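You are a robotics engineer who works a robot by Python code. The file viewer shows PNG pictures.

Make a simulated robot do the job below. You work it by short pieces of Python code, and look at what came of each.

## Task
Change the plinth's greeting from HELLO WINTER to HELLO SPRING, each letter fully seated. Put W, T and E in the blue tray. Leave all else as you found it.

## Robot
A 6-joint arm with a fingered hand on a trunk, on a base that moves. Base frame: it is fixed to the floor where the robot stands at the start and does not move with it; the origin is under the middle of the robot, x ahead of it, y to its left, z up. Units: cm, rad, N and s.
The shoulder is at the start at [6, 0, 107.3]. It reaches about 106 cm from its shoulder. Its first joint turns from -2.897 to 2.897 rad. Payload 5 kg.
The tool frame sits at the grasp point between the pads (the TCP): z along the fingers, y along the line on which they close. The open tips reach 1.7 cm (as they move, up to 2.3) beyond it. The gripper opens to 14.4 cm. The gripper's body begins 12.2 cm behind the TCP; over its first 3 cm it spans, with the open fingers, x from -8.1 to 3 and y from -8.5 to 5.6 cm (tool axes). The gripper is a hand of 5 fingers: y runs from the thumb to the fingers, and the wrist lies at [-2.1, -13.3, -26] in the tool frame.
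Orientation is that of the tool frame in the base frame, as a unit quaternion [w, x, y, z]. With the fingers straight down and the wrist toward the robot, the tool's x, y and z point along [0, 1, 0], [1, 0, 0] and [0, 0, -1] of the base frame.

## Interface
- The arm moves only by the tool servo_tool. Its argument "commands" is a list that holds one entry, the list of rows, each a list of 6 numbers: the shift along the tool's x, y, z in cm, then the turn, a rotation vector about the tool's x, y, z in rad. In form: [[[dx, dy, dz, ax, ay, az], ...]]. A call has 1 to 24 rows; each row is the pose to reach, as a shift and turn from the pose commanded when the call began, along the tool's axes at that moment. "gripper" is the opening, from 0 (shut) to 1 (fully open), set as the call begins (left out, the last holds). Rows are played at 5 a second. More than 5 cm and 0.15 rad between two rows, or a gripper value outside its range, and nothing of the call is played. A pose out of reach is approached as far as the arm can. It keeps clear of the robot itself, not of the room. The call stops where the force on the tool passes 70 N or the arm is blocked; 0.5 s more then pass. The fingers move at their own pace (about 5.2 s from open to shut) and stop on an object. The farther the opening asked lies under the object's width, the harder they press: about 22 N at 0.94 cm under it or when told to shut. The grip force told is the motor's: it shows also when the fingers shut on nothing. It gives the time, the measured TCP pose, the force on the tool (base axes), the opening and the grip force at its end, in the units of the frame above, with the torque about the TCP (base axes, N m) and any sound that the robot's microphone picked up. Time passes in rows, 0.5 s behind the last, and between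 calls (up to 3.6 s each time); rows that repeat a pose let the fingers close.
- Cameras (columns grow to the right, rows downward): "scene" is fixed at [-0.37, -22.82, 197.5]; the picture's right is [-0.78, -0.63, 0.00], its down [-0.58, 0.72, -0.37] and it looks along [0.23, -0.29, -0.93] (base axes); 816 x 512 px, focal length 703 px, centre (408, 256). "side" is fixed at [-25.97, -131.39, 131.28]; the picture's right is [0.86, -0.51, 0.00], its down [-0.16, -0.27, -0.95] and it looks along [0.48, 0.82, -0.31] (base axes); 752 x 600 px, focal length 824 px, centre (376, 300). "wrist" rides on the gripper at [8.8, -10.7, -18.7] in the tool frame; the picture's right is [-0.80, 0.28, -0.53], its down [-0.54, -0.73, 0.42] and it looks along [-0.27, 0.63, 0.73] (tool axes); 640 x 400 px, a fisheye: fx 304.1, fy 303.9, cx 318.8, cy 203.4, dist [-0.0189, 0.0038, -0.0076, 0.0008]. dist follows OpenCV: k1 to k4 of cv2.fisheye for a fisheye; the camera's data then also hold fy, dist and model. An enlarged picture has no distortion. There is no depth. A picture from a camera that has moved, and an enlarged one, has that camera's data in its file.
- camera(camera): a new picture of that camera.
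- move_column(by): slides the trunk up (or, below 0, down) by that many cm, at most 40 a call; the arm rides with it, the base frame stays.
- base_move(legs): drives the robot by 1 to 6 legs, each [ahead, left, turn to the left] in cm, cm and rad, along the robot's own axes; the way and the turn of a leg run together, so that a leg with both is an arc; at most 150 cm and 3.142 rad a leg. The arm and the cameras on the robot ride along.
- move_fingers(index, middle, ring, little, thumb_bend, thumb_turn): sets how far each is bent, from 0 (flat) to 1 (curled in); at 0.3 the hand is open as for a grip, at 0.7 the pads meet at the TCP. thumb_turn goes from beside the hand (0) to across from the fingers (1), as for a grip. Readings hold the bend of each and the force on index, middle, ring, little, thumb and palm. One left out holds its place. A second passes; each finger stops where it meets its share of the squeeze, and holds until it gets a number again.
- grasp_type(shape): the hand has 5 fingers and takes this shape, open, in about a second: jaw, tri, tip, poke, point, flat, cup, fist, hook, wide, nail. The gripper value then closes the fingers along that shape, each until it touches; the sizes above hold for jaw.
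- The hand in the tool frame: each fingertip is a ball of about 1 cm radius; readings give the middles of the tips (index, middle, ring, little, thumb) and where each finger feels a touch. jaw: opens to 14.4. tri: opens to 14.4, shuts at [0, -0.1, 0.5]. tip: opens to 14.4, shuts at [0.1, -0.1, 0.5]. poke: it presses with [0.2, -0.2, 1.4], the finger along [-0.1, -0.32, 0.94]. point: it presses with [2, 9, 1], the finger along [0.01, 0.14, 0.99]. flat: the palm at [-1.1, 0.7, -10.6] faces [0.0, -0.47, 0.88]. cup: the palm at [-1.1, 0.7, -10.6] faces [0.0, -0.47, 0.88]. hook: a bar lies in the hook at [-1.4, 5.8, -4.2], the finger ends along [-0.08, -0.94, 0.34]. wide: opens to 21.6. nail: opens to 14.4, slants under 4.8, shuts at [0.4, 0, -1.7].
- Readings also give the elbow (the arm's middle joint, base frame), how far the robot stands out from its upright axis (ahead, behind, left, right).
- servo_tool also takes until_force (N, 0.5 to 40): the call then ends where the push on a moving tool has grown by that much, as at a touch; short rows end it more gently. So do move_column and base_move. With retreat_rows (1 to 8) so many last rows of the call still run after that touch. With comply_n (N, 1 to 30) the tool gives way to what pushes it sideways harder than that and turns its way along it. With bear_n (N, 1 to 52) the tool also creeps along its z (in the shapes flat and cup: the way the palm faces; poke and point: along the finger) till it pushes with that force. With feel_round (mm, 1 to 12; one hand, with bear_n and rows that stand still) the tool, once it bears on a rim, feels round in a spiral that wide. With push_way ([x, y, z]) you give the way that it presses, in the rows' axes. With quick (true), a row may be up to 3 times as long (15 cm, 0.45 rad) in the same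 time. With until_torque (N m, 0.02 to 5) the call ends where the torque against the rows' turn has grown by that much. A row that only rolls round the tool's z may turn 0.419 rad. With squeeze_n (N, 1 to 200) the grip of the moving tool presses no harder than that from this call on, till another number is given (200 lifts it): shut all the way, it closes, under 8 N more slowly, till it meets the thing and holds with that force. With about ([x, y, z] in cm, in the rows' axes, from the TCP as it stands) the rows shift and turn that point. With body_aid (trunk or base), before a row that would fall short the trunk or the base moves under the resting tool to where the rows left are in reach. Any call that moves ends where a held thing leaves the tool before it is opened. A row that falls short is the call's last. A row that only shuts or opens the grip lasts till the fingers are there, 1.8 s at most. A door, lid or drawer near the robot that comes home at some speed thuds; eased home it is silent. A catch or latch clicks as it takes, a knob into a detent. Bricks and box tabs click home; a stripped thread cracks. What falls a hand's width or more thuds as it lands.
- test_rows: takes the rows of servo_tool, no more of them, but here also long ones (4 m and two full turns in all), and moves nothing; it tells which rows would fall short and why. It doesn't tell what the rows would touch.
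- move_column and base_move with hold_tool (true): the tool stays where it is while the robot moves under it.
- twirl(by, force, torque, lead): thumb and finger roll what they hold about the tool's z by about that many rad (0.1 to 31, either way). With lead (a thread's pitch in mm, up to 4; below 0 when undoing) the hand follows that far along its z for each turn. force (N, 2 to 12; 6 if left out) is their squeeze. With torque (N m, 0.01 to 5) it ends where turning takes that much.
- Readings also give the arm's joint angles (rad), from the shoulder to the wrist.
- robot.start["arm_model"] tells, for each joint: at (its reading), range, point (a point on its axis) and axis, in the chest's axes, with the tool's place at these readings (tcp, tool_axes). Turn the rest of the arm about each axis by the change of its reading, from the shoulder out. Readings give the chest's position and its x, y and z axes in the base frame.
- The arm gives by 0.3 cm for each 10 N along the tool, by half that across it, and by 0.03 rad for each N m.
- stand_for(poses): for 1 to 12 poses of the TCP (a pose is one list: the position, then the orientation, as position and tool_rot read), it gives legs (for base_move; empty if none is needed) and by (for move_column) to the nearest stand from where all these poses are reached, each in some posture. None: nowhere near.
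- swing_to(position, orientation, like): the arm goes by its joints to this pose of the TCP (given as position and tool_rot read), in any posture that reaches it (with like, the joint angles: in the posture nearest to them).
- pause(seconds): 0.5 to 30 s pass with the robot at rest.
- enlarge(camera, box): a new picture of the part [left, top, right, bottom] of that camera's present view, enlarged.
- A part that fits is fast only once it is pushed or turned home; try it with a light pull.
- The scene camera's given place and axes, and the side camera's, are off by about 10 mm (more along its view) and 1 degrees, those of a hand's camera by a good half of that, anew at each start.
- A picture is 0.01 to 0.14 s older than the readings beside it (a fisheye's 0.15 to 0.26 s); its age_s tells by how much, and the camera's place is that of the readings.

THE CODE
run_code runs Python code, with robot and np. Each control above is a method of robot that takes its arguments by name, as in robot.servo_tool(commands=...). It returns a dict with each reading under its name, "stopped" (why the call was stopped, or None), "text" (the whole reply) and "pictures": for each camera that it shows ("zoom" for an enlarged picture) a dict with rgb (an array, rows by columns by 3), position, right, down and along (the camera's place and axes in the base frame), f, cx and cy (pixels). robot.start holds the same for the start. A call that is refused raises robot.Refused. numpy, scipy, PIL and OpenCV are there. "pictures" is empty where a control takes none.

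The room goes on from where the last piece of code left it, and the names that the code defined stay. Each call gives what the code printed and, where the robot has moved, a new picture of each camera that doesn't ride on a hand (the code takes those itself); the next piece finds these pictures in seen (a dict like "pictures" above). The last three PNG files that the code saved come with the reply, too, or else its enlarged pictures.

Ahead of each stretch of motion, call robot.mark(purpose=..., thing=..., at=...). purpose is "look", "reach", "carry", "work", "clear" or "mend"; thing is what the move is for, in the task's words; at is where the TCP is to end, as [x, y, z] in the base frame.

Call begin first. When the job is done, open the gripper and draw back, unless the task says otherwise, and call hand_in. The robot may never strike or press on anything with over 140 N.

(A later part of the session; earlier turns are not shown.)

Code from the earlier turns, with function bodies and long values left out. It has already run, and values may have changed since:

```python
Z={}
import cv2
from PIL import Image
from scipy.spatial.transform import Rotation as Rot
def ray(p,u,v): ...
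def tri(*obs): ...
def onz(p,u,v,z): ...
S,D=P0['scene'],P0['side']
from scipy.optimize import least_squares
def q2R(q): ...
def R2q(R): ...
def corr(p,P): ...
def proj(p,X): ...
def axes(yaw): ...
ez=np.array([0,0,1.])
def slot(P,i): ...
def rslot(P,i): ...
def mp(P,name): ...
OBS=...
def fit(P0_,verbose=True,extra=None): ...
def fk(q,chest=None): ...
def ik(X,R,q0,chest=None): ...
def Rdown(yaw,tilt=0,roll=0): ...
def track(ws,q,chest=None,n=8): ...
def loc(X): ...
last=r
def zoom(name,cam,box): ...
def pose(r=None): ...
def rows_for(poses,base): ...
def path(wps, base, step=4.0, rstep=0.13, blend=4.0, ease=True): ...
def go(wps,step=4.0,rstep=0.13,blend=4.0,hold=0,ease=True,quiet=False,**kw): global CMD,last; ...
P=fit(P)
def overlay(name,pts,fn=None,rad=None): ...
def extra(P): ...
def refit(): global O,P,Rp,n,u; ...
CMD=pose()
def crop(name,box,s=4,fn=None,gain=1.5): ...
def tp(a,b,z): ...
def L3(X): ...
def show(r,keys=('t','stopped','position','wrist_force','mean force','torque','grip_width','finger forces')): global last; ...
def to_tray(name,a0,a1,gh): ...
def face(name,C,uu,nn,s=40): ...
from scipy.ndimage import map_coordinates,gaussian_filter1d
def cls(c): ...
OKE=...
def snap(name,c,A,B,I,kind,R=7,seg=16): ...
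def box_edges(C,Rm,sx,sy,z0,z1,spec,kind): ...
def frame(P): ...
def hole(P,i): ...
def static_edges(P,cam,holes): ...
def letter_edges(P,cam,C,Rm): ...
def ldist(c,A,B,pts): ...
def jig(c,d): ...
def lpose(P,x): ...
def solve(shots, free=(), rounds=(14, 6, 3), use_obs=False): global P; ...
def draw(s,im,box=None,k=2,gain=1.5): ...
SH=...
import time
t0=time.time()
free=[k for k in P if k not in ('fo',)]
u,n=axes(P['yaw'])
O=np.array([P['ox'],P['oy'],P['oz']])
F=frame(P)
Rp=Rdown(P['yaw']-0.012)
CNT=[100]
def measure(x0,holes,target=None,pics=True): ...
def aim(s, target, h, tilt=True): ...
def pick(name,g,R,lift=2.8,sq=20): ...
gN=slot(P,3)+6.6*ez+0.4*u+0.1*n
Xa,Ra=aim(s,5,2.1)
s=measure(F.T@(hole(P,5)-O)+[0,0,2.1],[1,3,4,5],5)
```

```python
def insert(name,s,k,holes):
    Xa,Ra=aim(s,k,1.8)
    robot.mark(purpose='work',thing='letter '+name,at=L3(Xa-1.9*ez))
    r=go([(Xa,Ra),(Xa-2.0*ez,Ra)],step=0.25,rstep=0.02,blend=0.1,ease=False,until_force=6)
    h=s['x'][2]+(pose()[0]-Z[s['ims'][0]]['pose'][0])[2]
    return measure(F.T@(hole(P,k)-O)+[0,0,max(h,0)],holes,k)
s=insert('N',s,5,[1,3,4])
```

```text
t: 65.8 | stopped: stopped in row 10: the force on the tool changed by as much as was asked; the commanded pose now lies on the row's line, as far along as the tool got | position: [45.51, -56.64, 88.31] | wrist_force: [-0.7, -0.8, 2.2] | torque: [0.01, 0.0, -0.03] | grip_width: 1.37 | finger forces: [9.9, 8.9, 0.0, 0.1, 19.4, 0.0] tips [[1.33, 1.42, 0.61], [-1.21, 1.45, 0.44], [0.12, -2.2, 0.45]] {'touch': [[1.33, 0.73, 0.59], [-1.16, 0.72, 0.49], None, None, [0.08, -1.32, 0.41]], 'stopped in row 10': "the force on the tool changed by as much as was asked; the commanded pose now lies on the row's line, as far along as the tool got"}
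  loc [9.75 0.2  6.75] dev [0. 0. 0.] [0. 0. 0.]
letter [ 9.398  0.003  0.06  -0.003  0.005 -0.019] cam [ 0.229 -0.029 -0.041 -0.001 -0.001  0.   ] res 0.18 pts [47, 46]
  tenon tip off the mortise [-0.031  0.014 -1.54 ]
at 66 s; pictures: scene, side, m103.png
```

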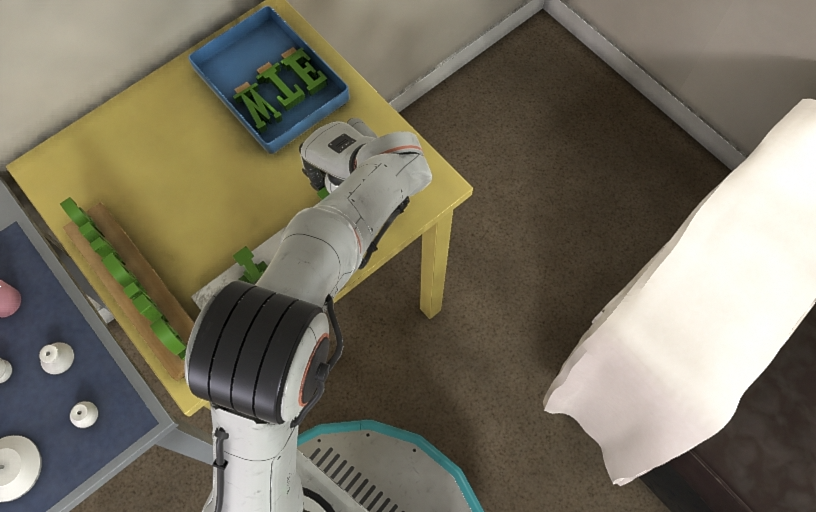

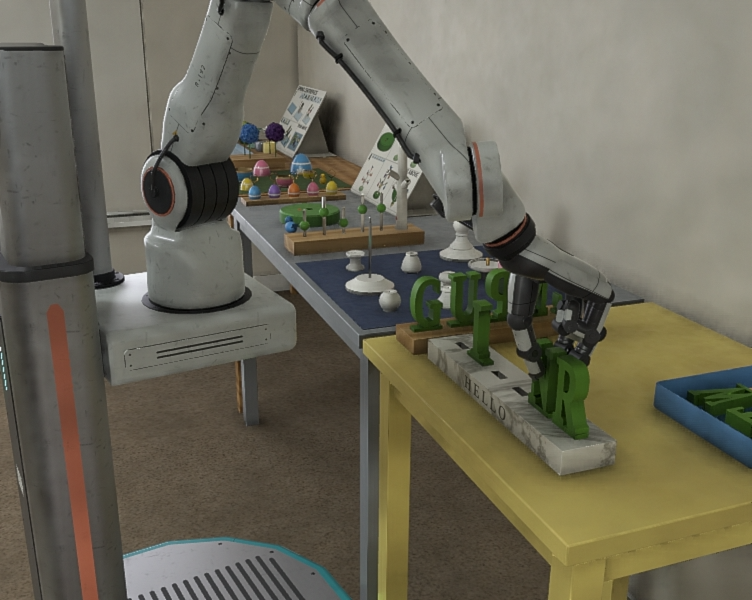

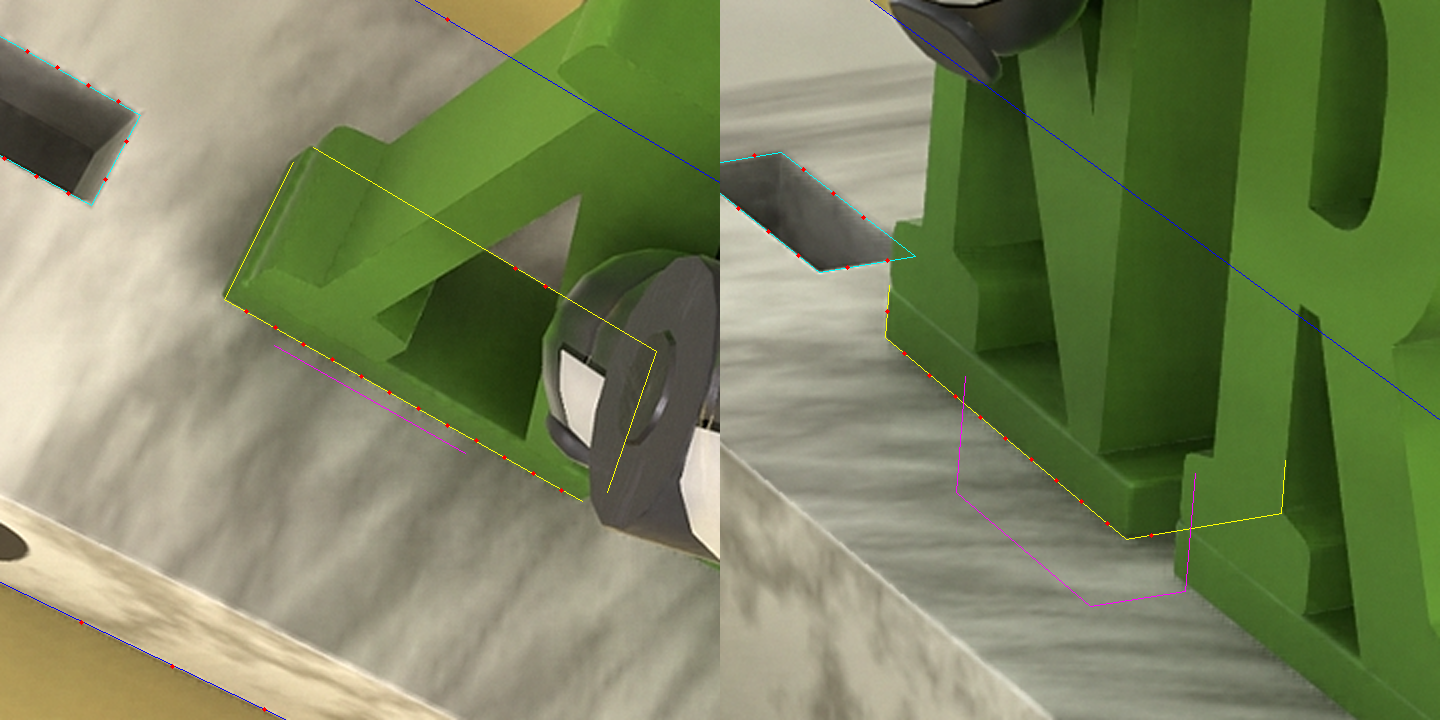

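```python
b=dict(ims=['w19','d9'],holes=[4],x0=np.r_[F.T@(hole(P,5)-O),0,0,0]);solve([b],rounds=(14,8,4,3));print('seated E was',b['x'].round(3))
assert abs(b['x'][2]-s['x'][2])<0.08
def release(name):
    robot.mark(purpose='clear',thing='letter '+name,at=L3(CMD[0]))
    return go([],hold=2,gripper=0.3)
release('N')
gI=hole(P,2)+9.25*ez+0.05*n
Rp=Rdown(P['yaw']-0.01)
X=CMD[0].copy();X[2]=O[2]+13
robot.mark(purpose='reach',thing='letter I',at=L3(gI))
r=go([(X,Rp),(gI+4.5*ez,Rp),(gI+2.5*ez,Rp)],step=3.0,blend=2.5)
def handpose(holes,box=[200,220,350,370]):
    CNT[0]+=1;a='w%d'%CNT[0];zoom(a,'wrist',box)
    b=dict(ims=[a],holes=holes);solve([b],rounds=(14,8,4,3));c=b['draw'][a][0]
    Rc=np.stack([c['right'],c['down'],c['along']],1)
    Rt_=Rc@RCT.T;Xt=c['position']-Rt_@PCT
    print('TCP by sight',loc(Xt),'minus cmd',(F.T@(Xt-CMD[0])).round(2),Rot.from_matrix(CMD[1].T@Rt_).as_rotvec().round(3));return Xt,Rt_
ws_=[corr(z,P) for k,z in Z.items() if k[0]=='w' and 'pose' in z]
PCT=np.mean([z['pose'][1].T@(z['position']-z['pose'][0]) for z in ws_],0)
RCT=Rot.from_matrix([z['pose'][1].T@np.stack([z['right'],z['down'],z['along']],1) for z in ws_]).mean().as_matrix()
Xt,_=handpose([1,3])
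zoom('d14','side',[480,335,606,435])
```

```text
seated E was [ 9.738 -0.013  0.055  0.     0.001  0.001]
t: 67.7 | position: [45.46, -56.68, 88.05] | wrist_force: [0.3, 0.4, -0.3] | mean force: [-0.16, -0.07, 0.88] | torque: [0.0, -0.02, 0.0] | grip_width: 4.3 | finger forces: [0.0, 0.1, 0.0, 0.1, 0.0, 0.0] tips [[1.32, 3.27, 0.58], [-1.23, 3.1, 0.6], [0.0, -3.35, 0.41]] {}
  loc [9.79 0.16 6.49] dev [-0.05 -0.04 -0.26] [0. 0. 0.]
t: 70.3 | position: [48.65, -37.86, 93.62] | wrist_force: [0.0, 0.6, -0.6] | torque: [0.01, -0.02, -0.02] | grip_width: 4.3 | finger forces: [0.1, 0.1, 0.1, 0.0, 0.0, 0.1] tips [[1.32, 3.27, 0.58], [-1.23, 3.1, 0.6], [0.0, -3.35, 0.41]] {}
  loc [-9.29  0.05 12.06] dev [ 0.01 -0.04  0.31] [-0.004  0.005  0.003]
TCP by sight [-9.38  0.02 12.31] minus cmd [-0.05 -0.02  0.56] [-0.007  0.004  0.001]
at 70 s; pictures: scene, side, 102_zoom.png, 103_zoom.png
```

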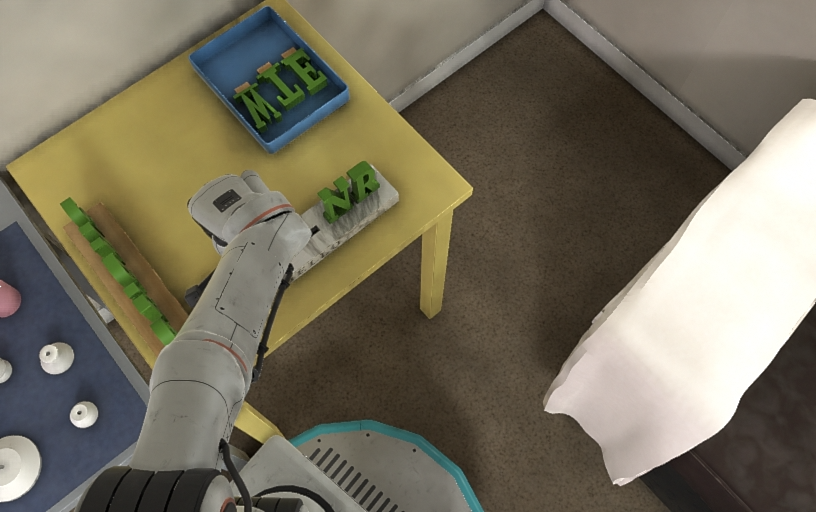

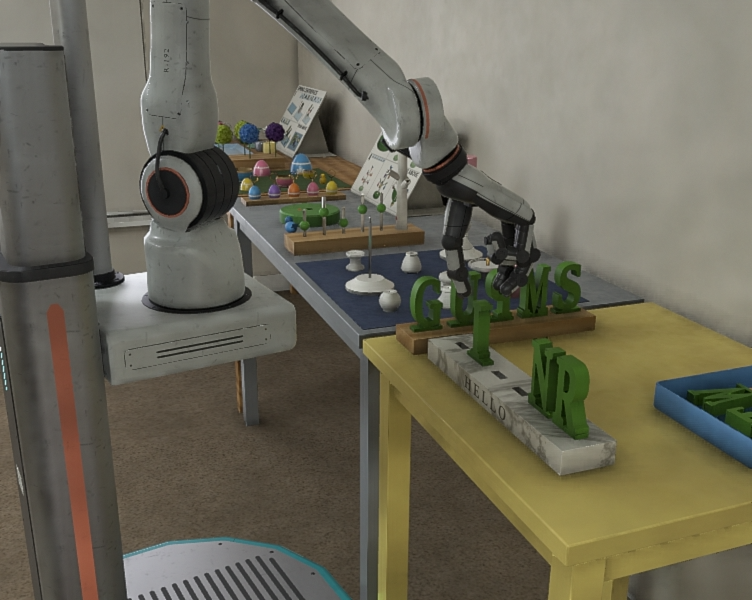

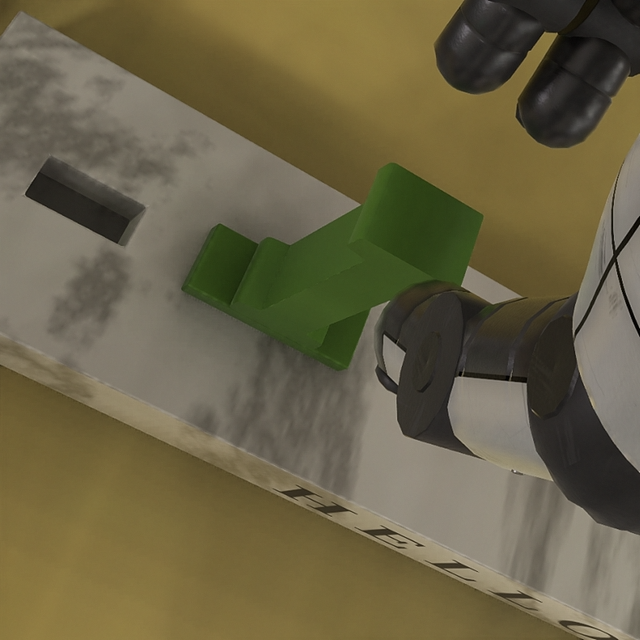

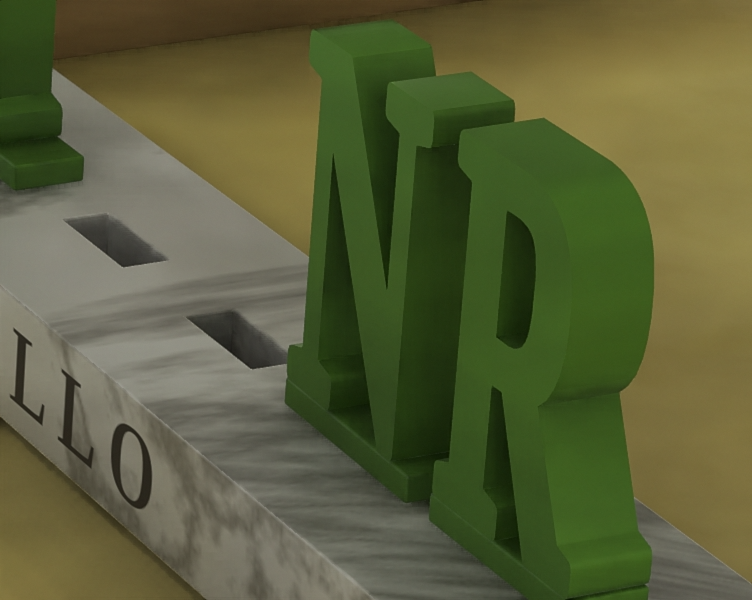

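```python
c=corr(Z['w%d'%CNT[0]],P);Rc=np.stack([c['right'],c['down'],c['along']],1);R_=Rc@RCT.T;print('by camera reading',loc(c['position']-R_@PCT))
zoom('d15','side',[425,245,551,345])
X,R=pose();overlay('d15',[X+R@np.array(t) for t in last['fingertips']],rad=1)
k='w%d'%CNT[0];overlay(k,[mp(P,'I2:'+q) for q in ('tFL','tFR','tBL','tBR')])
print(last['trunk travel left (down, up)'],last['chest position'])
```

```text
by camera reading [-9.27 -0.03 11.92]
[-48.2, 10.8] [7.25, -9.99, 107.36]
at 70 s; pictures: d15.png, w104.png
```

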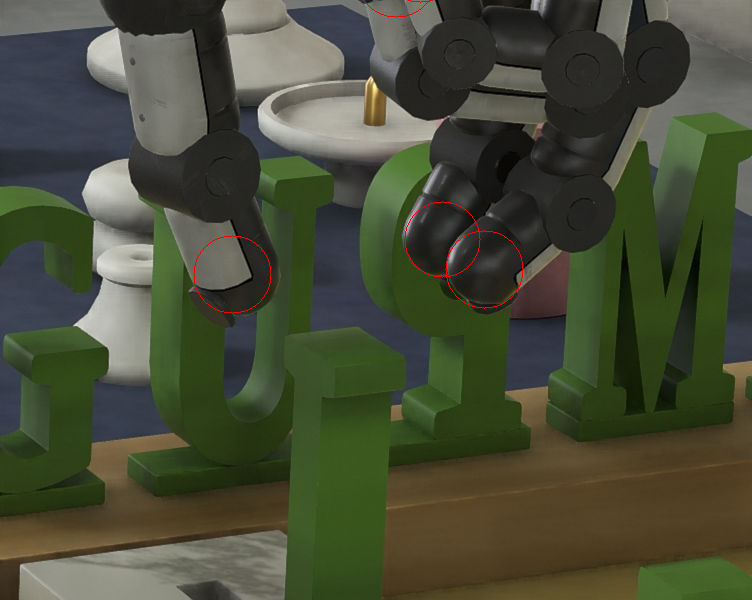

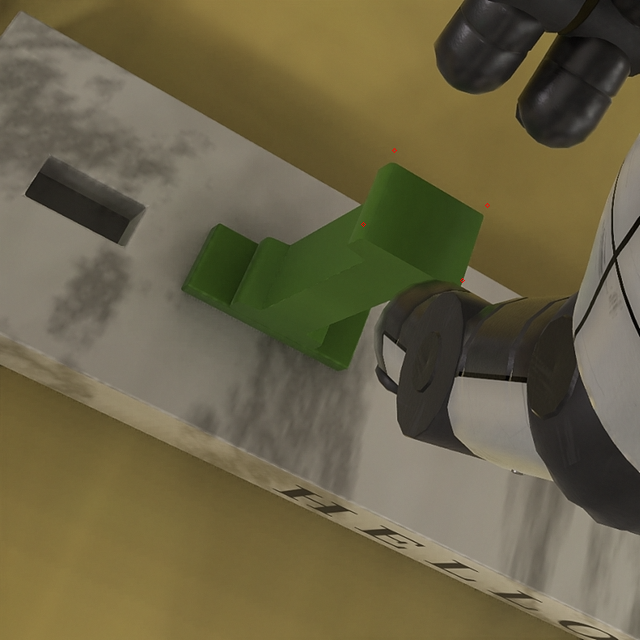

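```python
CMD=(CMD[0]+0.37*ez,CMD[1])
gI=hole(P,2)+9.2*ez+0.1*n
r=pick('I',gI,Rp)
s=measure(F.T@(hole(P,2)-O)+[0,0,2.8],[1,2,3,4],2)
Image.fromarray(Z[s['ims'][0]]['rgb']).save('wI.png')
```

```text
t: 71.2 | position: [48.52, -37.78, 90.49] | wrist_force: [0.3, -0.2, 1.5] | torque: [0.01, 0.02, 0.02] | grip_width: 3.67 | finger forces: [0.0, 0.0, 0.0, 0.0, 0.0, 0.1] tips [[1.14, 2.72, 0.48], [-1.19, 2.67, 0.42], [0.02, -2.59, 0.3]] {}
  loc [-9.35 -0.09  8.93] dev [-0.17  0.05 -0.27] [-0.005  0.006  0.003]
t: 73.1 | position: [48.53, -37.77, 90.51] | wrist_force: [0.1, 0.1, 0.4] | mean force: [0.02, -0.11, 0.12] | torque: [-0.01, 0.02, 0.01] | grip_width: 1.68 | finger forces: [8.8, 8.9, 0.1, 0.0, 17.7, 0.1] tips [[1.2, 1.75, 0.47], [-1.18, 1.81, 0.45], [0.01, -1.77, 0.42]] {'touch': [[1.25, 0.95, 0.48], [-1.24, 1.06, 0.56], None, None, [-0.02, -1.05, 0.45]]}
  loc [-9.36 -0.09  8.95] dev [-0.16  0.06 -0.25] [-0.005  0.006  0.003]
t: 74.7 | position: [48.57, -37.75, 93.2] | wrist_force: [-0.3, -0.7, -0.2] | torque: [-0.01, 0.01, 0.01] | grip_width: 1.68 | finger forces: [8.8, 8.8, 0.0, 0.0, 17.8, 0.0] tips [[1.2, 1.75, 0.47], [-1.18, 1.81, 0.45], [0.01, -1.77, 0.42]] {'touch': [[1.23, 1.02, 0.53], [-1.22, 1.08, 0.48], None, None, [0.1, -1.05, 0.46]]}
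  loc [-9.39 -0.05 11.64] dev [-0.12  0.08 -0.36] [-0.007  0.005  0.003]
letter [-9.074 -0.088  2.806 -0.012 -0.001 -0.024] cam [ 0.042  0.157 -0.19  -0.001 -0.003  0.001] res 0.25 pts [76, 59]
  tenon tip off the mortise [ 0.262 -0.09   1.206]
at 75 s; pictures: scene, side, m105.png, wI.png
```

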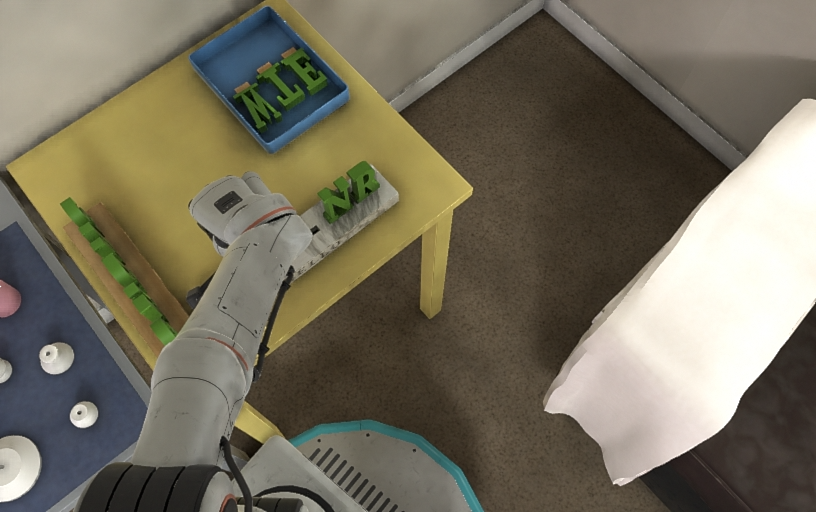

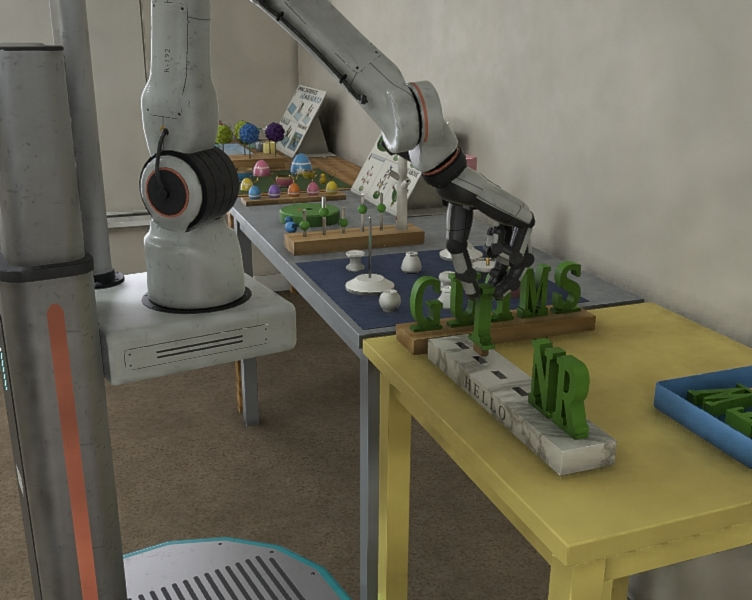

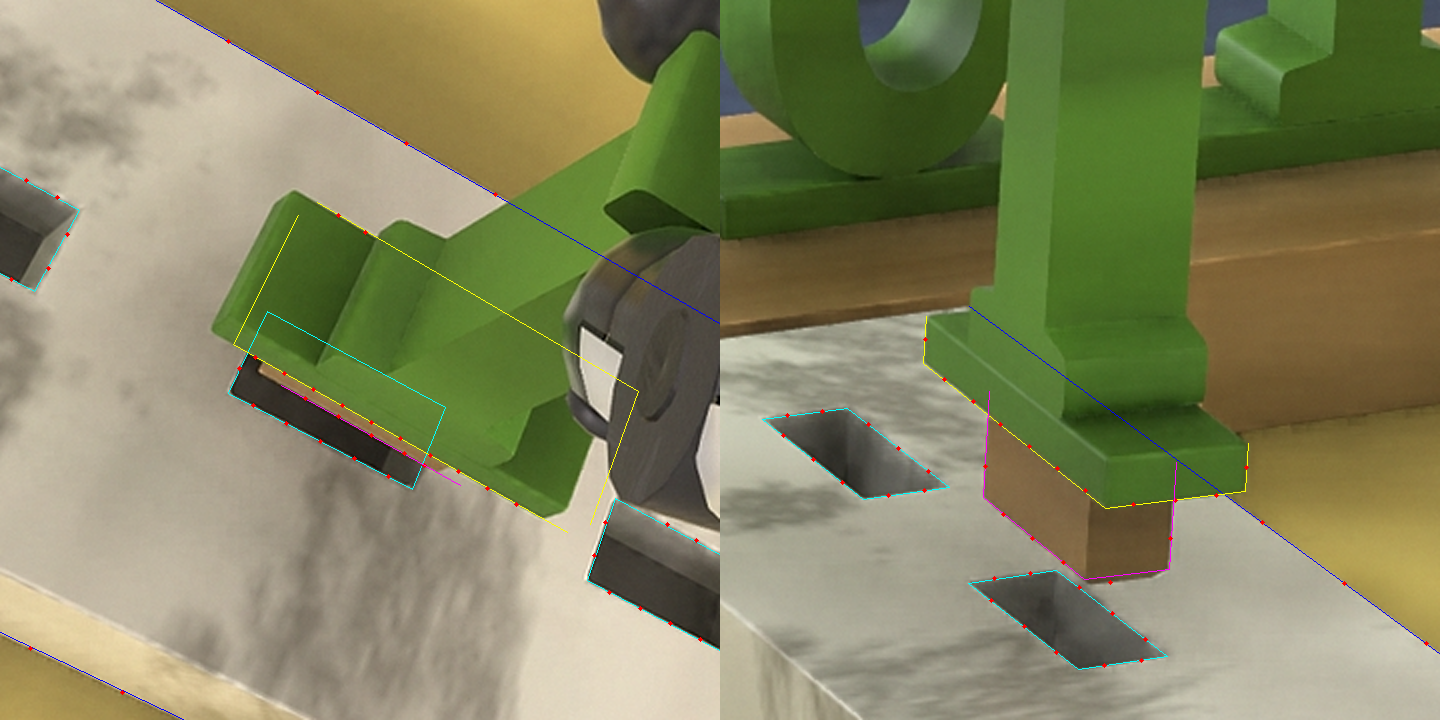

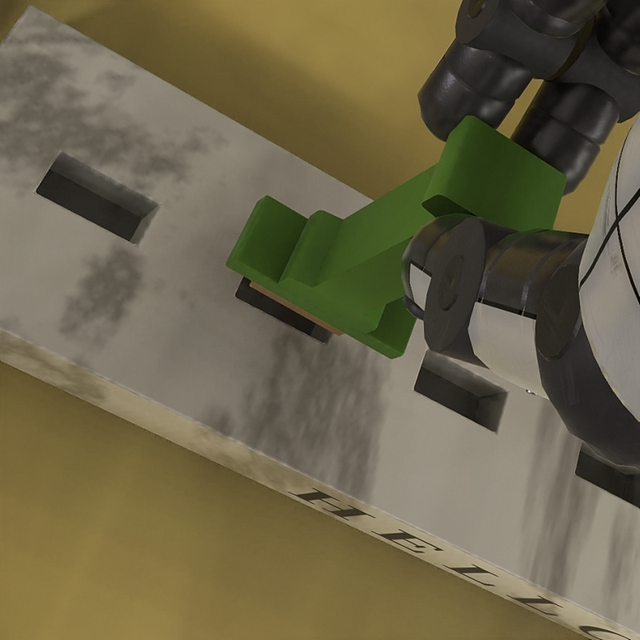

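```python
def gr(c): return (c[1]-(c[0]+c[2])/2)/(c.sum()+1e-6)
def rg(c): return (c[0]-c[1])/(c.sum()+1e-6)
OKE['green']=lambda a,b: rg(a)<-0.06 and rg(b)>-0.035 and rg(b)-rg(a)>0.06 and b.sum()>90
c,E,M=s['draw'][s['ims'][0]];im=Z[s['ims'][0]]['rgb']
print([im[232,x].tolist() for x in range(232,256,2)])
s=measure(F.T@(hole(P,2)-O)+[0,0,2.7],[1,2,3,4],2)
```

```text
[[112, 104, 91], [110, 103, 89], [110, 104, 91], [108, 101, 88], [113, 112, 91], [68, 82, 44], [70, 89, 44], [64, 85, 38], [54, 77, 28], [58, 81, 31], [52, 73, 26], [51, 71, 25]]
letter [-9.433 -0.042  2.736 -0.015  0.03  -0.01 ] cam [ 0.086  0.11  -0.163  0.    -0.001  0.001] res 0.25 pts [85, 58]
  tenon tip off the mortise [-0.147 -0.05   1.137]
at 75 s; pictures: m106.png
```

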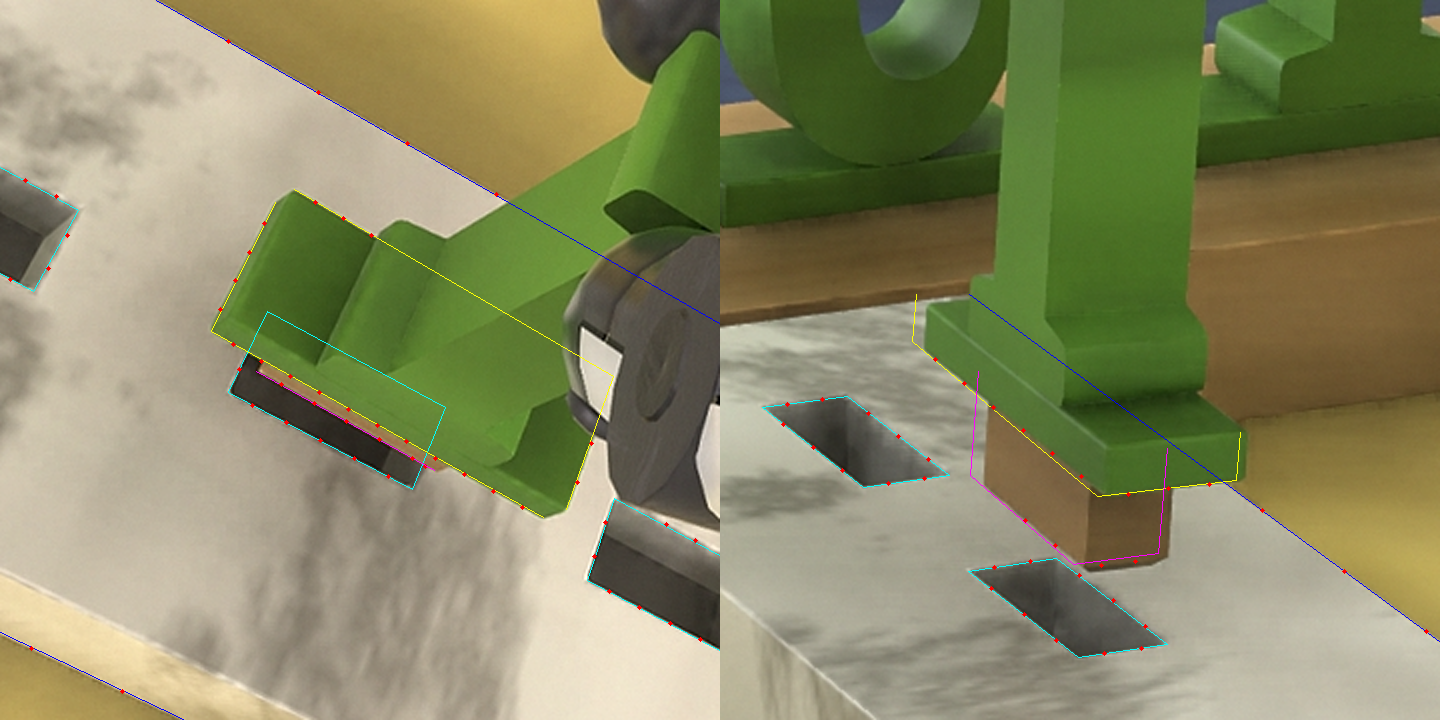

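```python
_ls=least_squares
import scipy.optimize as so_
def least_squares(f,x,**k):
    if k.get('loss')=='cauchy' and k['f_scale']>1.3: k['loss']='soft_l1'
    return so_.least_squares(f,x,**k)
_snap=snap
def snap(name,c,A,B,I,kind,R=7,seg=16):
    if kind in('green','tenon') and np.linalg.norm(A-B)<2.1: seg=7
    return _snap(name,c,A,B,I,kind,R,seg)
s=measure(F.T@(hole(P,2)-O)+[0,0,2.7],[1,2,3,4],2)
```

```text
letter [-9.358  0.034  2.553 -0.016 -0.047 -0.034] cam [ 0.111  0.097 -0.154  0.001 -0.001  0.001] res 0.25 pts [92, 72]
  tenon tip off the mortise [0.052 0.024 0.955]
at 75 s; pictures: m107.png
```

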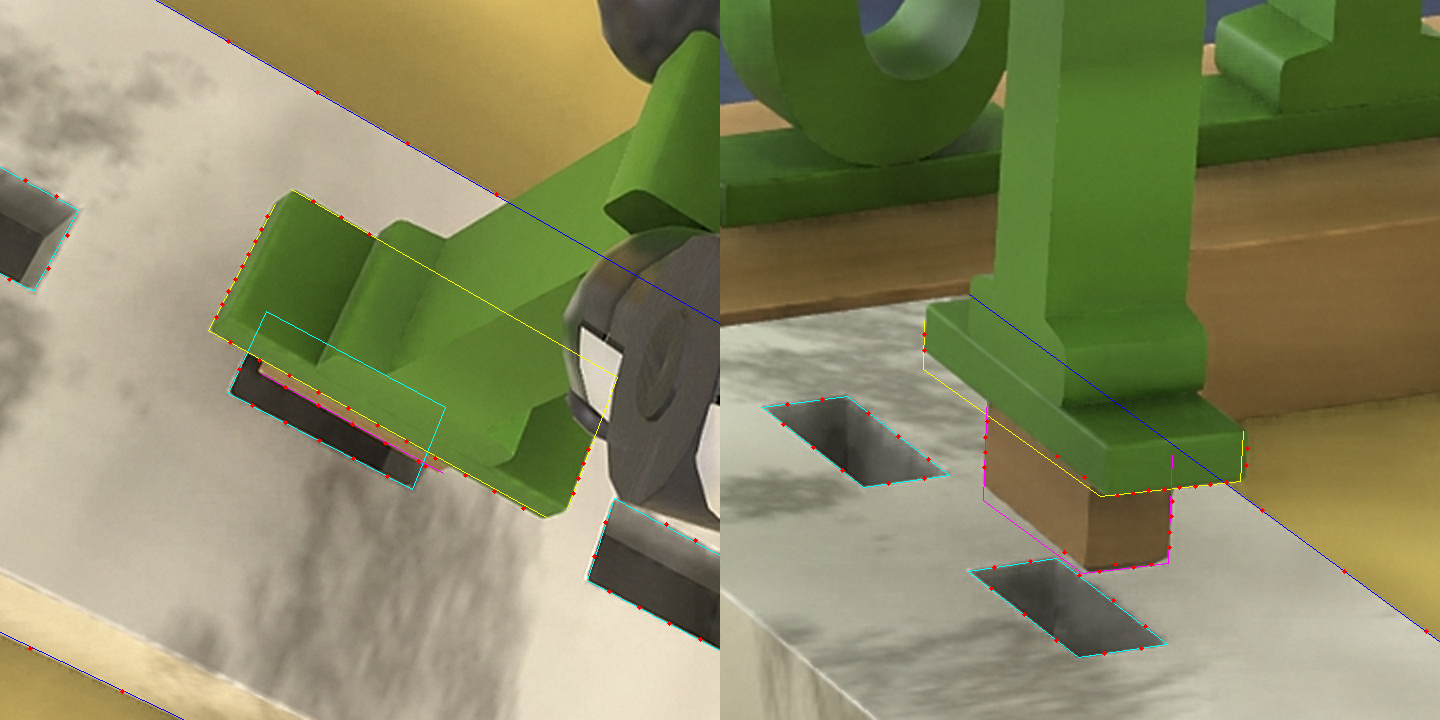

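```python
s['x']=np.array([-9.37,0.03,2.78,-0.012,0,-0.016])
Xa,Ra=aim(s,4,2.1)
robot.mark(purpose='carry',thing='letter I',at=L3(Xa-2.1*ez))
r=go([(Xa+0.9*ez-0.5*u,Ra),(Xa,Ra)],step=2.5,hold=2)
s=measure(F.T@(hole(P,4)-O)+[0,0,2.1],[1,2,3,4],4)
```

```text
t: 76.8 | position: [46.29, -50.36, 92.51] | wrist_force: [1.0, 0.0, -0.1] | mean force: [0.07, -0.11, -0.45] | torque: [-0.01, -0.01, 0.0] | grip_width: 1.68 | finger forces: [9.0, 8.8, 0.0, 0.0, 17.7, 0.1] tips [[1.2, 1.75, 0.47], [-1.18, 1.81, 0.45], [0.01, -1.77, 0.42]] {'touch': [[1.14, 1.03, 0.46], [-1.23, 1.0, 0.41], None, None, [0.03, -0.96, 0.43]]}
  loc [ 3.43 -0.11 10.95] dev [-0.08 -0.21 -0.37] [-0.008  0.002 -0.002]
letter [ 3.511  0.15   2.005 -0.002 -0.005 -0.009] cam [ 0.168  0.017  0.021  0.001 -0.001 -0.   ] res 0.18 pts [69, 63]
  tenon tip off the mortise [0.351 0.163 0.405]
at 77 s; pictures: scene, side, m108.png
```

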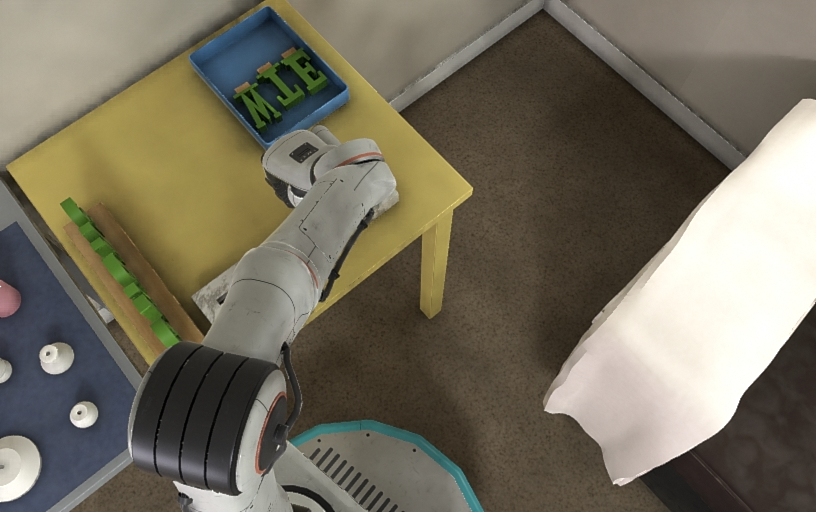

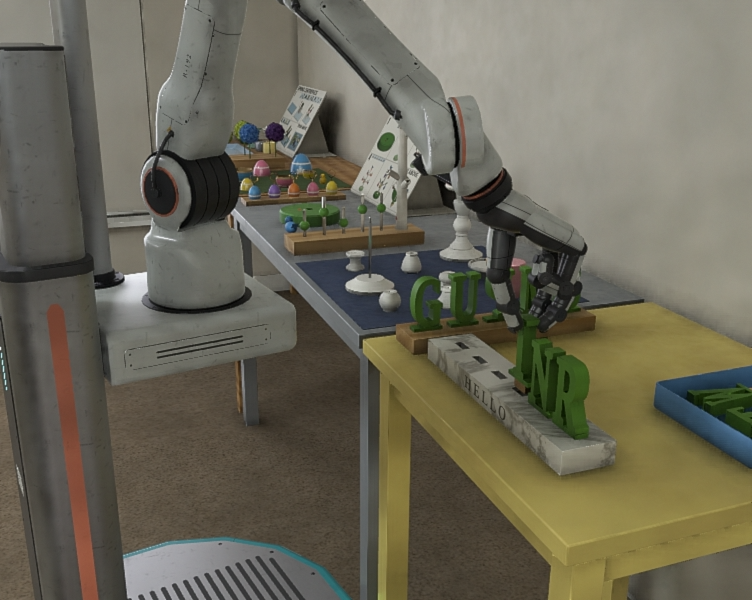

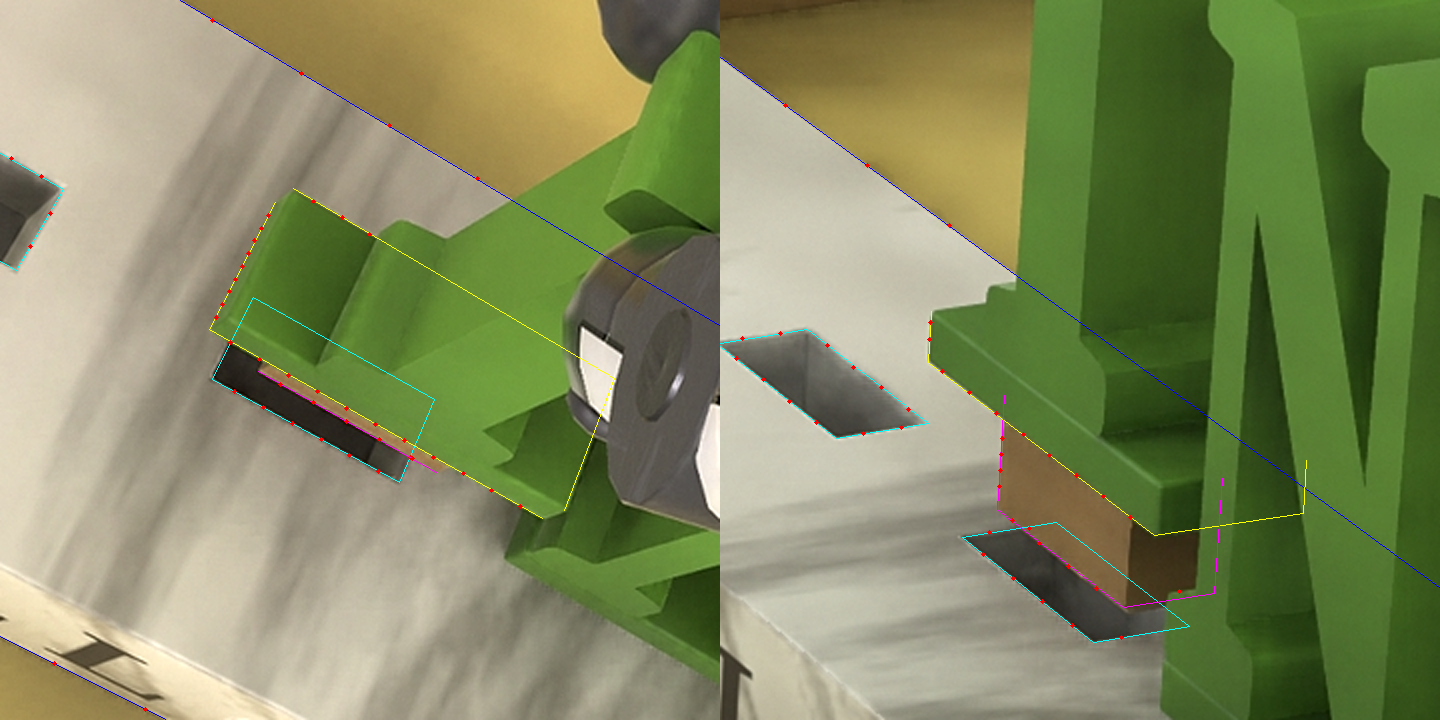

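```python
def off(s,k):
    C,Rm=lpose(P,s['x']);return F.T@(C-Rm[:,2]*1.6-hole(P,k))
def align(name,s,k,holes,h=1.8):
    Xa,Ra=aim(s,k,h)
    r=go([(Xa,Ra)],step=0.25,rstep=0.02,ease=False,hold=1)
    return measure(F.T@(hole(P,k)-O)+[0,0,h],holes,k)
def insert(name,s,k,holes):
    h=min(1.8,s['x'][2]-0.08)
    Xa,Ra=aim(s,k,h)
    robot.mark(purpose='work',thing='letter '+name,at=L3(Xa-h*ez))
    r=go([(Xa,Ra),(Xa-(h+0.2)*ez,Ra)],step=0.22,rstep=0.02,blend=0.05,ease=False,until_force=6)
    h=s['x'][2]+(pose()[0]-Z[s['ims'][0]]['pose'][0])[2]
    return measure(F.T@(hole(P,k)-O)+[0,0,max(h,0.05)],holes,k)
s=align('I',s,4,[1,2,3,4])
if np.abs(off(s,4)[:2]).max()<0.17: s=insert('I',s,4,[1,2,3])
```

```text
t: 77.7 | position: [46.17, -49.86, 92.34] | wrist_force: [-0.5, 1.1, -0.1] | torque: [0.01, -0.03, -0.05] | grip_width: 1.68 | finger forces: [8.9, 8.8, 0.1, 0.0, 17.7, 0.1] tips [[1.2, 1.75, 0.47], [-1.18, 1.81, 0.45], [0.01, -1.77, 0.42]] {'touch': [[1.18, 0.95, 0.55], [-1.17, 1.0, 0.45], None, None, [0.02, -1.0, 0.38]]}
  loc [ 2.95 -0.32 10.78] dev [-0.07 -0.03 -0.33] [-0.012  0.001 -0.003]
letter [ 3.124 -0.165  1.845 -0.002  0.     0.003] cam [ 0.093 -0.003 -0.174 -0.    -0.     0.002] res 0.25 pts [63, 71]
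  tenon tip off the mortise [-0.045 -0.152  0.245]
t: 80.5 | stopped: stopped in row 10: the force on the tool changed by as much as was asked; the commanded pose now lies on the row's line, as far along as the tool got | position: [46.22, -50.01, 90.56] | wrist_force: [1.1, -0.2, 2.5] | torque: [-0.01, 0.0, 0.0] | grip_width: 1.56 | finger forces: [9.6, 8.8, 0.0, 0.0, 18.3, 0.0] tips [[1.18, 1.73, 0.47], [-1.31, 1.71, 0.51], [0.01, -1.77, 0.42]] {'touch': [[1.24, 1.01, 0.51], [-1.31, 1.04, 0.46], None, None, [-0.08, -0.98, 0.35]], 'stopped in row 10': "the force on the tool changed by as much as was asked; the commanded pose now lies on the row's line, as far along as the tool got"}
  loc [ 3.09 -0.24  9.  ] dev [0. 0. 0.] [0. 0. 0.]
letter [ 3.147  0.019  0.043 -0.005 -0.004  0.002] cam [ 0.126  0.007 -0.064  0.    -0.001  0.   ] res 0.17 pts [61, 51]
  tenon tip off the mortise [-0.016  0.027 -1.557]
at 80 s; pictures: scene, side, m109.png, m110.png
```

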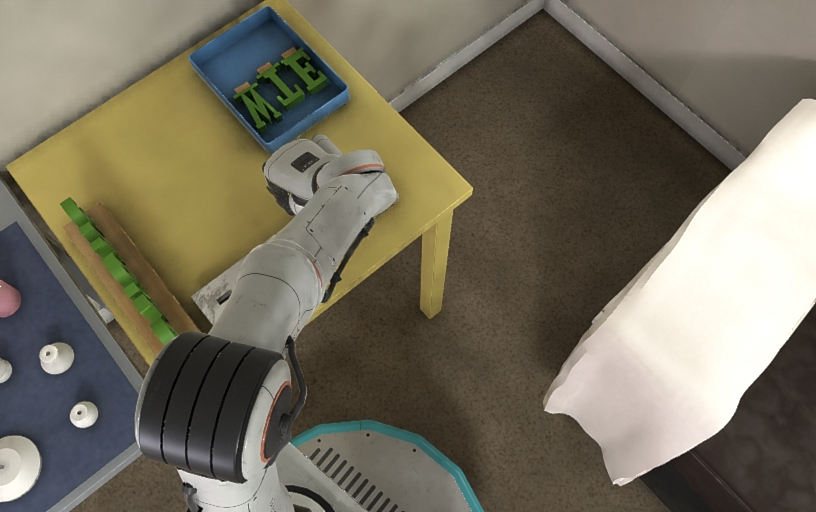

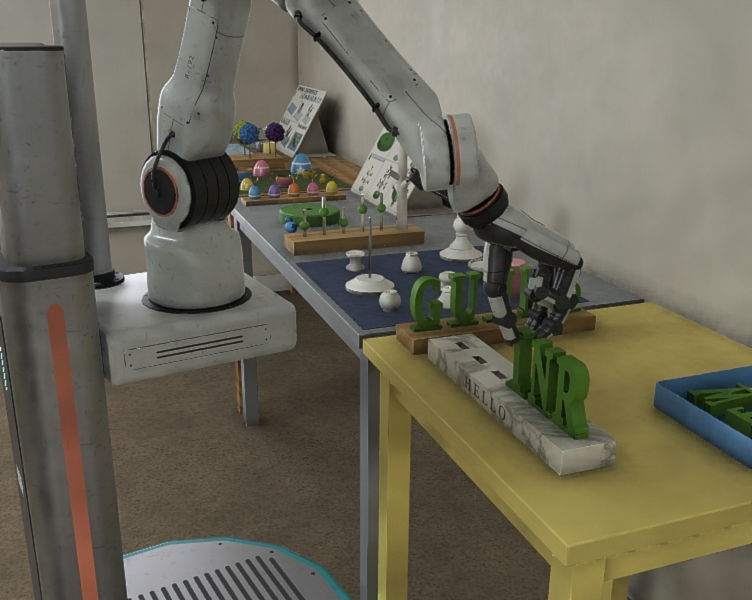

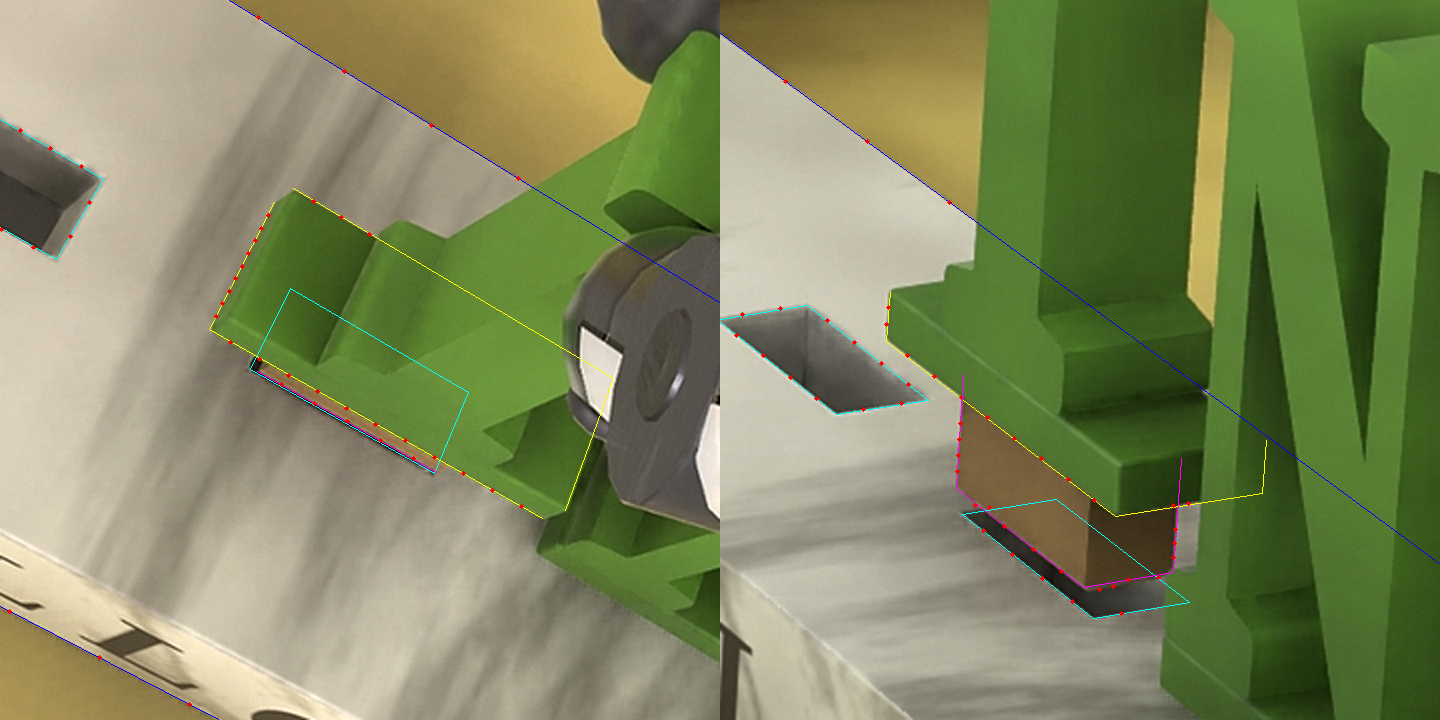

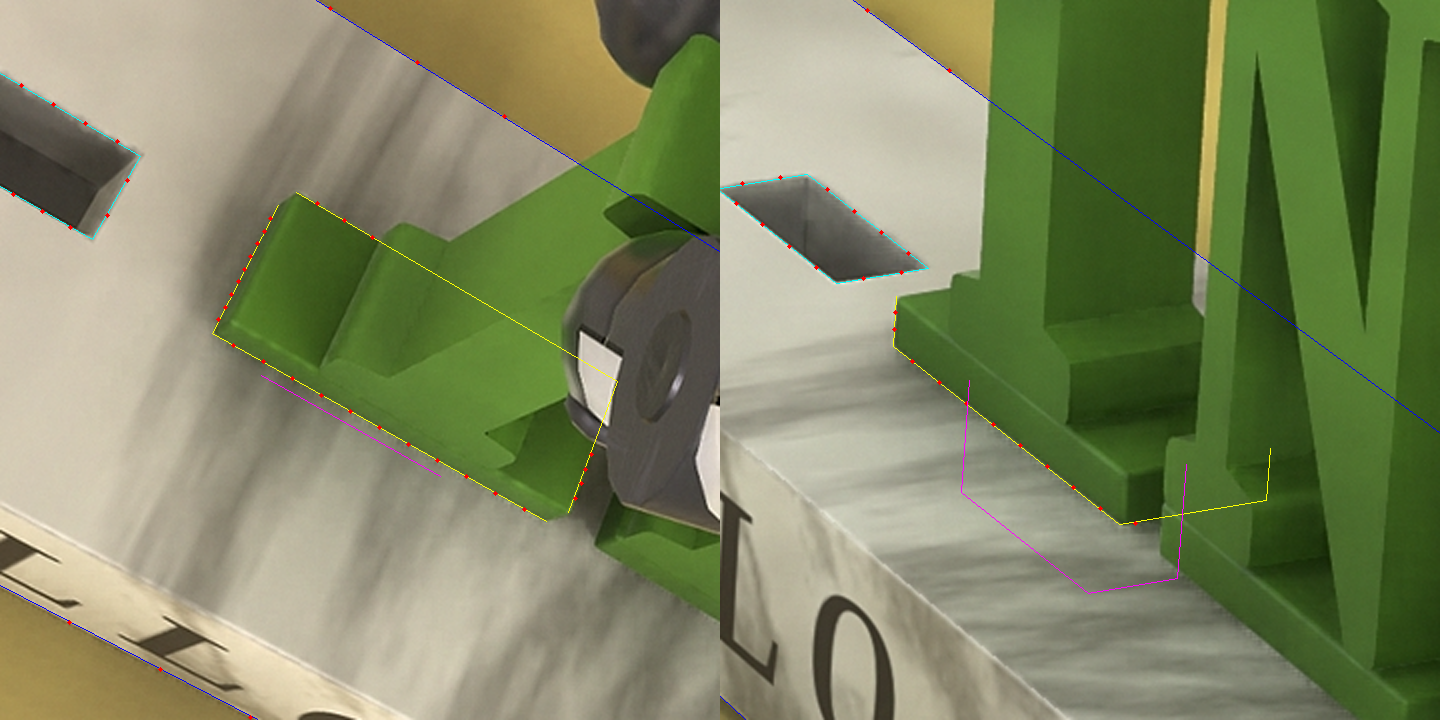

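```python
def resync():
    global CMD
    c=robot.camera(camera='wrist')['pictures']['wrist'];c['cam']='wrist';c=corr(c,P)
    R_=np.stack([c['right'],c['down'],c['along']],1)@RCT.T;X,R=pose()
    CMD=((X+c['position']-R_@PCT)/2,Rot.from_matrix([R,R_]).mean().as_matrix())
release('I');resync()
Rp=Rdown(P['yaw']-0.008)
gR=hole(P,6)+9.05*ez-0.6*u+0.05*n
X=CMD[0].copy();X[2]=O[2]+12.3
robot.mark(purpose='reach',thing='letter R',at=L3(gR))
r=go([(X,Rp),(gR+3.3*ez,Rp),(gR+1.5*ez,Rp)],step=3.0,blend=2.5,hold=1)
resync();print(loc(CMD[0]),loc(gR))
def pick(name,g,R,lift=2.8,sq=20):
    robot.mark(purpose='reach',thing='letter '+name,at=L3(g))
    r=go([(g,R)],step=1.5,gripper=0.25);assert not r['stopped']
    r=go([],hold=2,gripper=0,squeeze_n=sq)
    assert 1.0<r['grip_width']<2.4 and min(r['finger forces'][:2])>2
    robot.mark(purpose='work',thing='letter '+name,at=L3(g+lift*ez))
    r=go([(g+lift*ez,R)],step=0.6,until_force=12,hold=1);return r
r=pick('R',gR,Rp)
s=measure(F.T@(hole(P,6)-O)+[0,0,2.8],[1,2,3,6],6)
Image.fromarray(Z[s['ims'][0]]['rgb']).save('wI.png')
```

```text
t: 82.3 | position: [46.26, -49.83, 90.47] | wrist_force: [-0.3, -0.1, -0.6] | mean force: [0.26, -0.32, 0.51] | torque: [-0.02, 0.0, 0.04] | grip_width: 4.36 | finger forces: [0.1, 0.1, 0.0, 0.1, 0.0, 0.1] tips [[1.15, 3.2, 0.48], [-1.27, 3.18, 0.46], [0.05, -3.18, 0.41]] {}
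  loc [ 2.91 -0.24  8.91] dev [ 0.04  0.18 -0.09] [ 0.     0.    -0.002]
t: 84.4 | position: [44.35, -61.83, 92.15] | wrist_force: [0.4, 0.5, -0.2] | torque: [0.01, 0.02, 0.04] | grip_width: 4.41 | finger forces: [0.0, 0.0, 0.1, 0.1, 0.1, 0.0] tips [[1.15, 3.2, 0.48], [-1.27, 3.18, 0.46], [0.05, -3.18, 0.41]] {}
  loc [15.06 -0.04 10.59] dev [-0.07  0.03  0.04] [ 0.     0.003 -0.001]
[15.03 -0.07 10.64] [15.07  0.03  9.05]
t: 85.2 | position: [44.63, -61.98, 90.61] | wrist_force: [0.6, -0.3, -0.1] | torque: [0.0, 0.0, -0.02] | grip_width: 3.65 | finger forces: [0.1, 0.0, 0.0, 0.0, 0.0, 0.1] tips [[1.15, 2.88, 0.63], [-1.31, 2.88, 0.48], [-0.02, -2.67, 0.38]] {}
  loc [15.16  0.26  9.05] dev [ 0.21 -0.12  0.  ] [ 0.003  0.003 -0.001]
t: 87.3 | position: [44.59, -62.12, 90.64] | wrist_force: [0.0, 0.8, 1.0] | mean force: [0.1, -0.04, 0.0] | torque: [0.0, -0.01, 0.01] | grip_width: 1.63 | finger forces: [9.8, 8.7, 0.0, 0.0, 18.2, 0.0] tips [[1.2, 1.59, 0.6], [-1.21, 1.71, 0.51], [0.05, -1.93, 0.42]] {'touch': [[1.13, 0.95, 0.53], [-1.29, 0.92, 0.54], None, None, [0.17, -1.0, 0.37]]}
  loc [15.3   0.25  9.08] dev [ 0.17 -0.26  0.03] [ 0.     0.003 -0.001]
t: 89.1 | position: [44.57, -61.83, 93.38] | wrist_force: [-0.5, 0.3, -1.4] | torque: [-0.03, 0.01, 0.0] | grip_width: 1.61 | finger forces: [9.7, 8.8, 0.0, 0.0, 18.4, 0.1] tips [[1.2, 1.59, 0.6], [-1.21, 1.71, 0.51], [0.05, -1.93, 0.42]] {'touch': [[1.21, 0.9, 0.54], [-1.2, 0.86, 0.49], None, None, [0.1, -1.08, 0.35]]}
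  loc [15.02  0.18 11.82] dev [ 0.15  0.03 -0.03] [-0.    -0.    -0.001]
letter [15.646 -0.153  2.943 -0.049 -0.023 -0.007] cam [ 0.182 -0.594 -0.057  0.01   0.001  0.001] res 0.25 pts [41, 60]
  tenon tip off the mortise [ 0.01  -0.215  1.346]
at 89 s; pictures: scene, side, m111.png, wI.png
```

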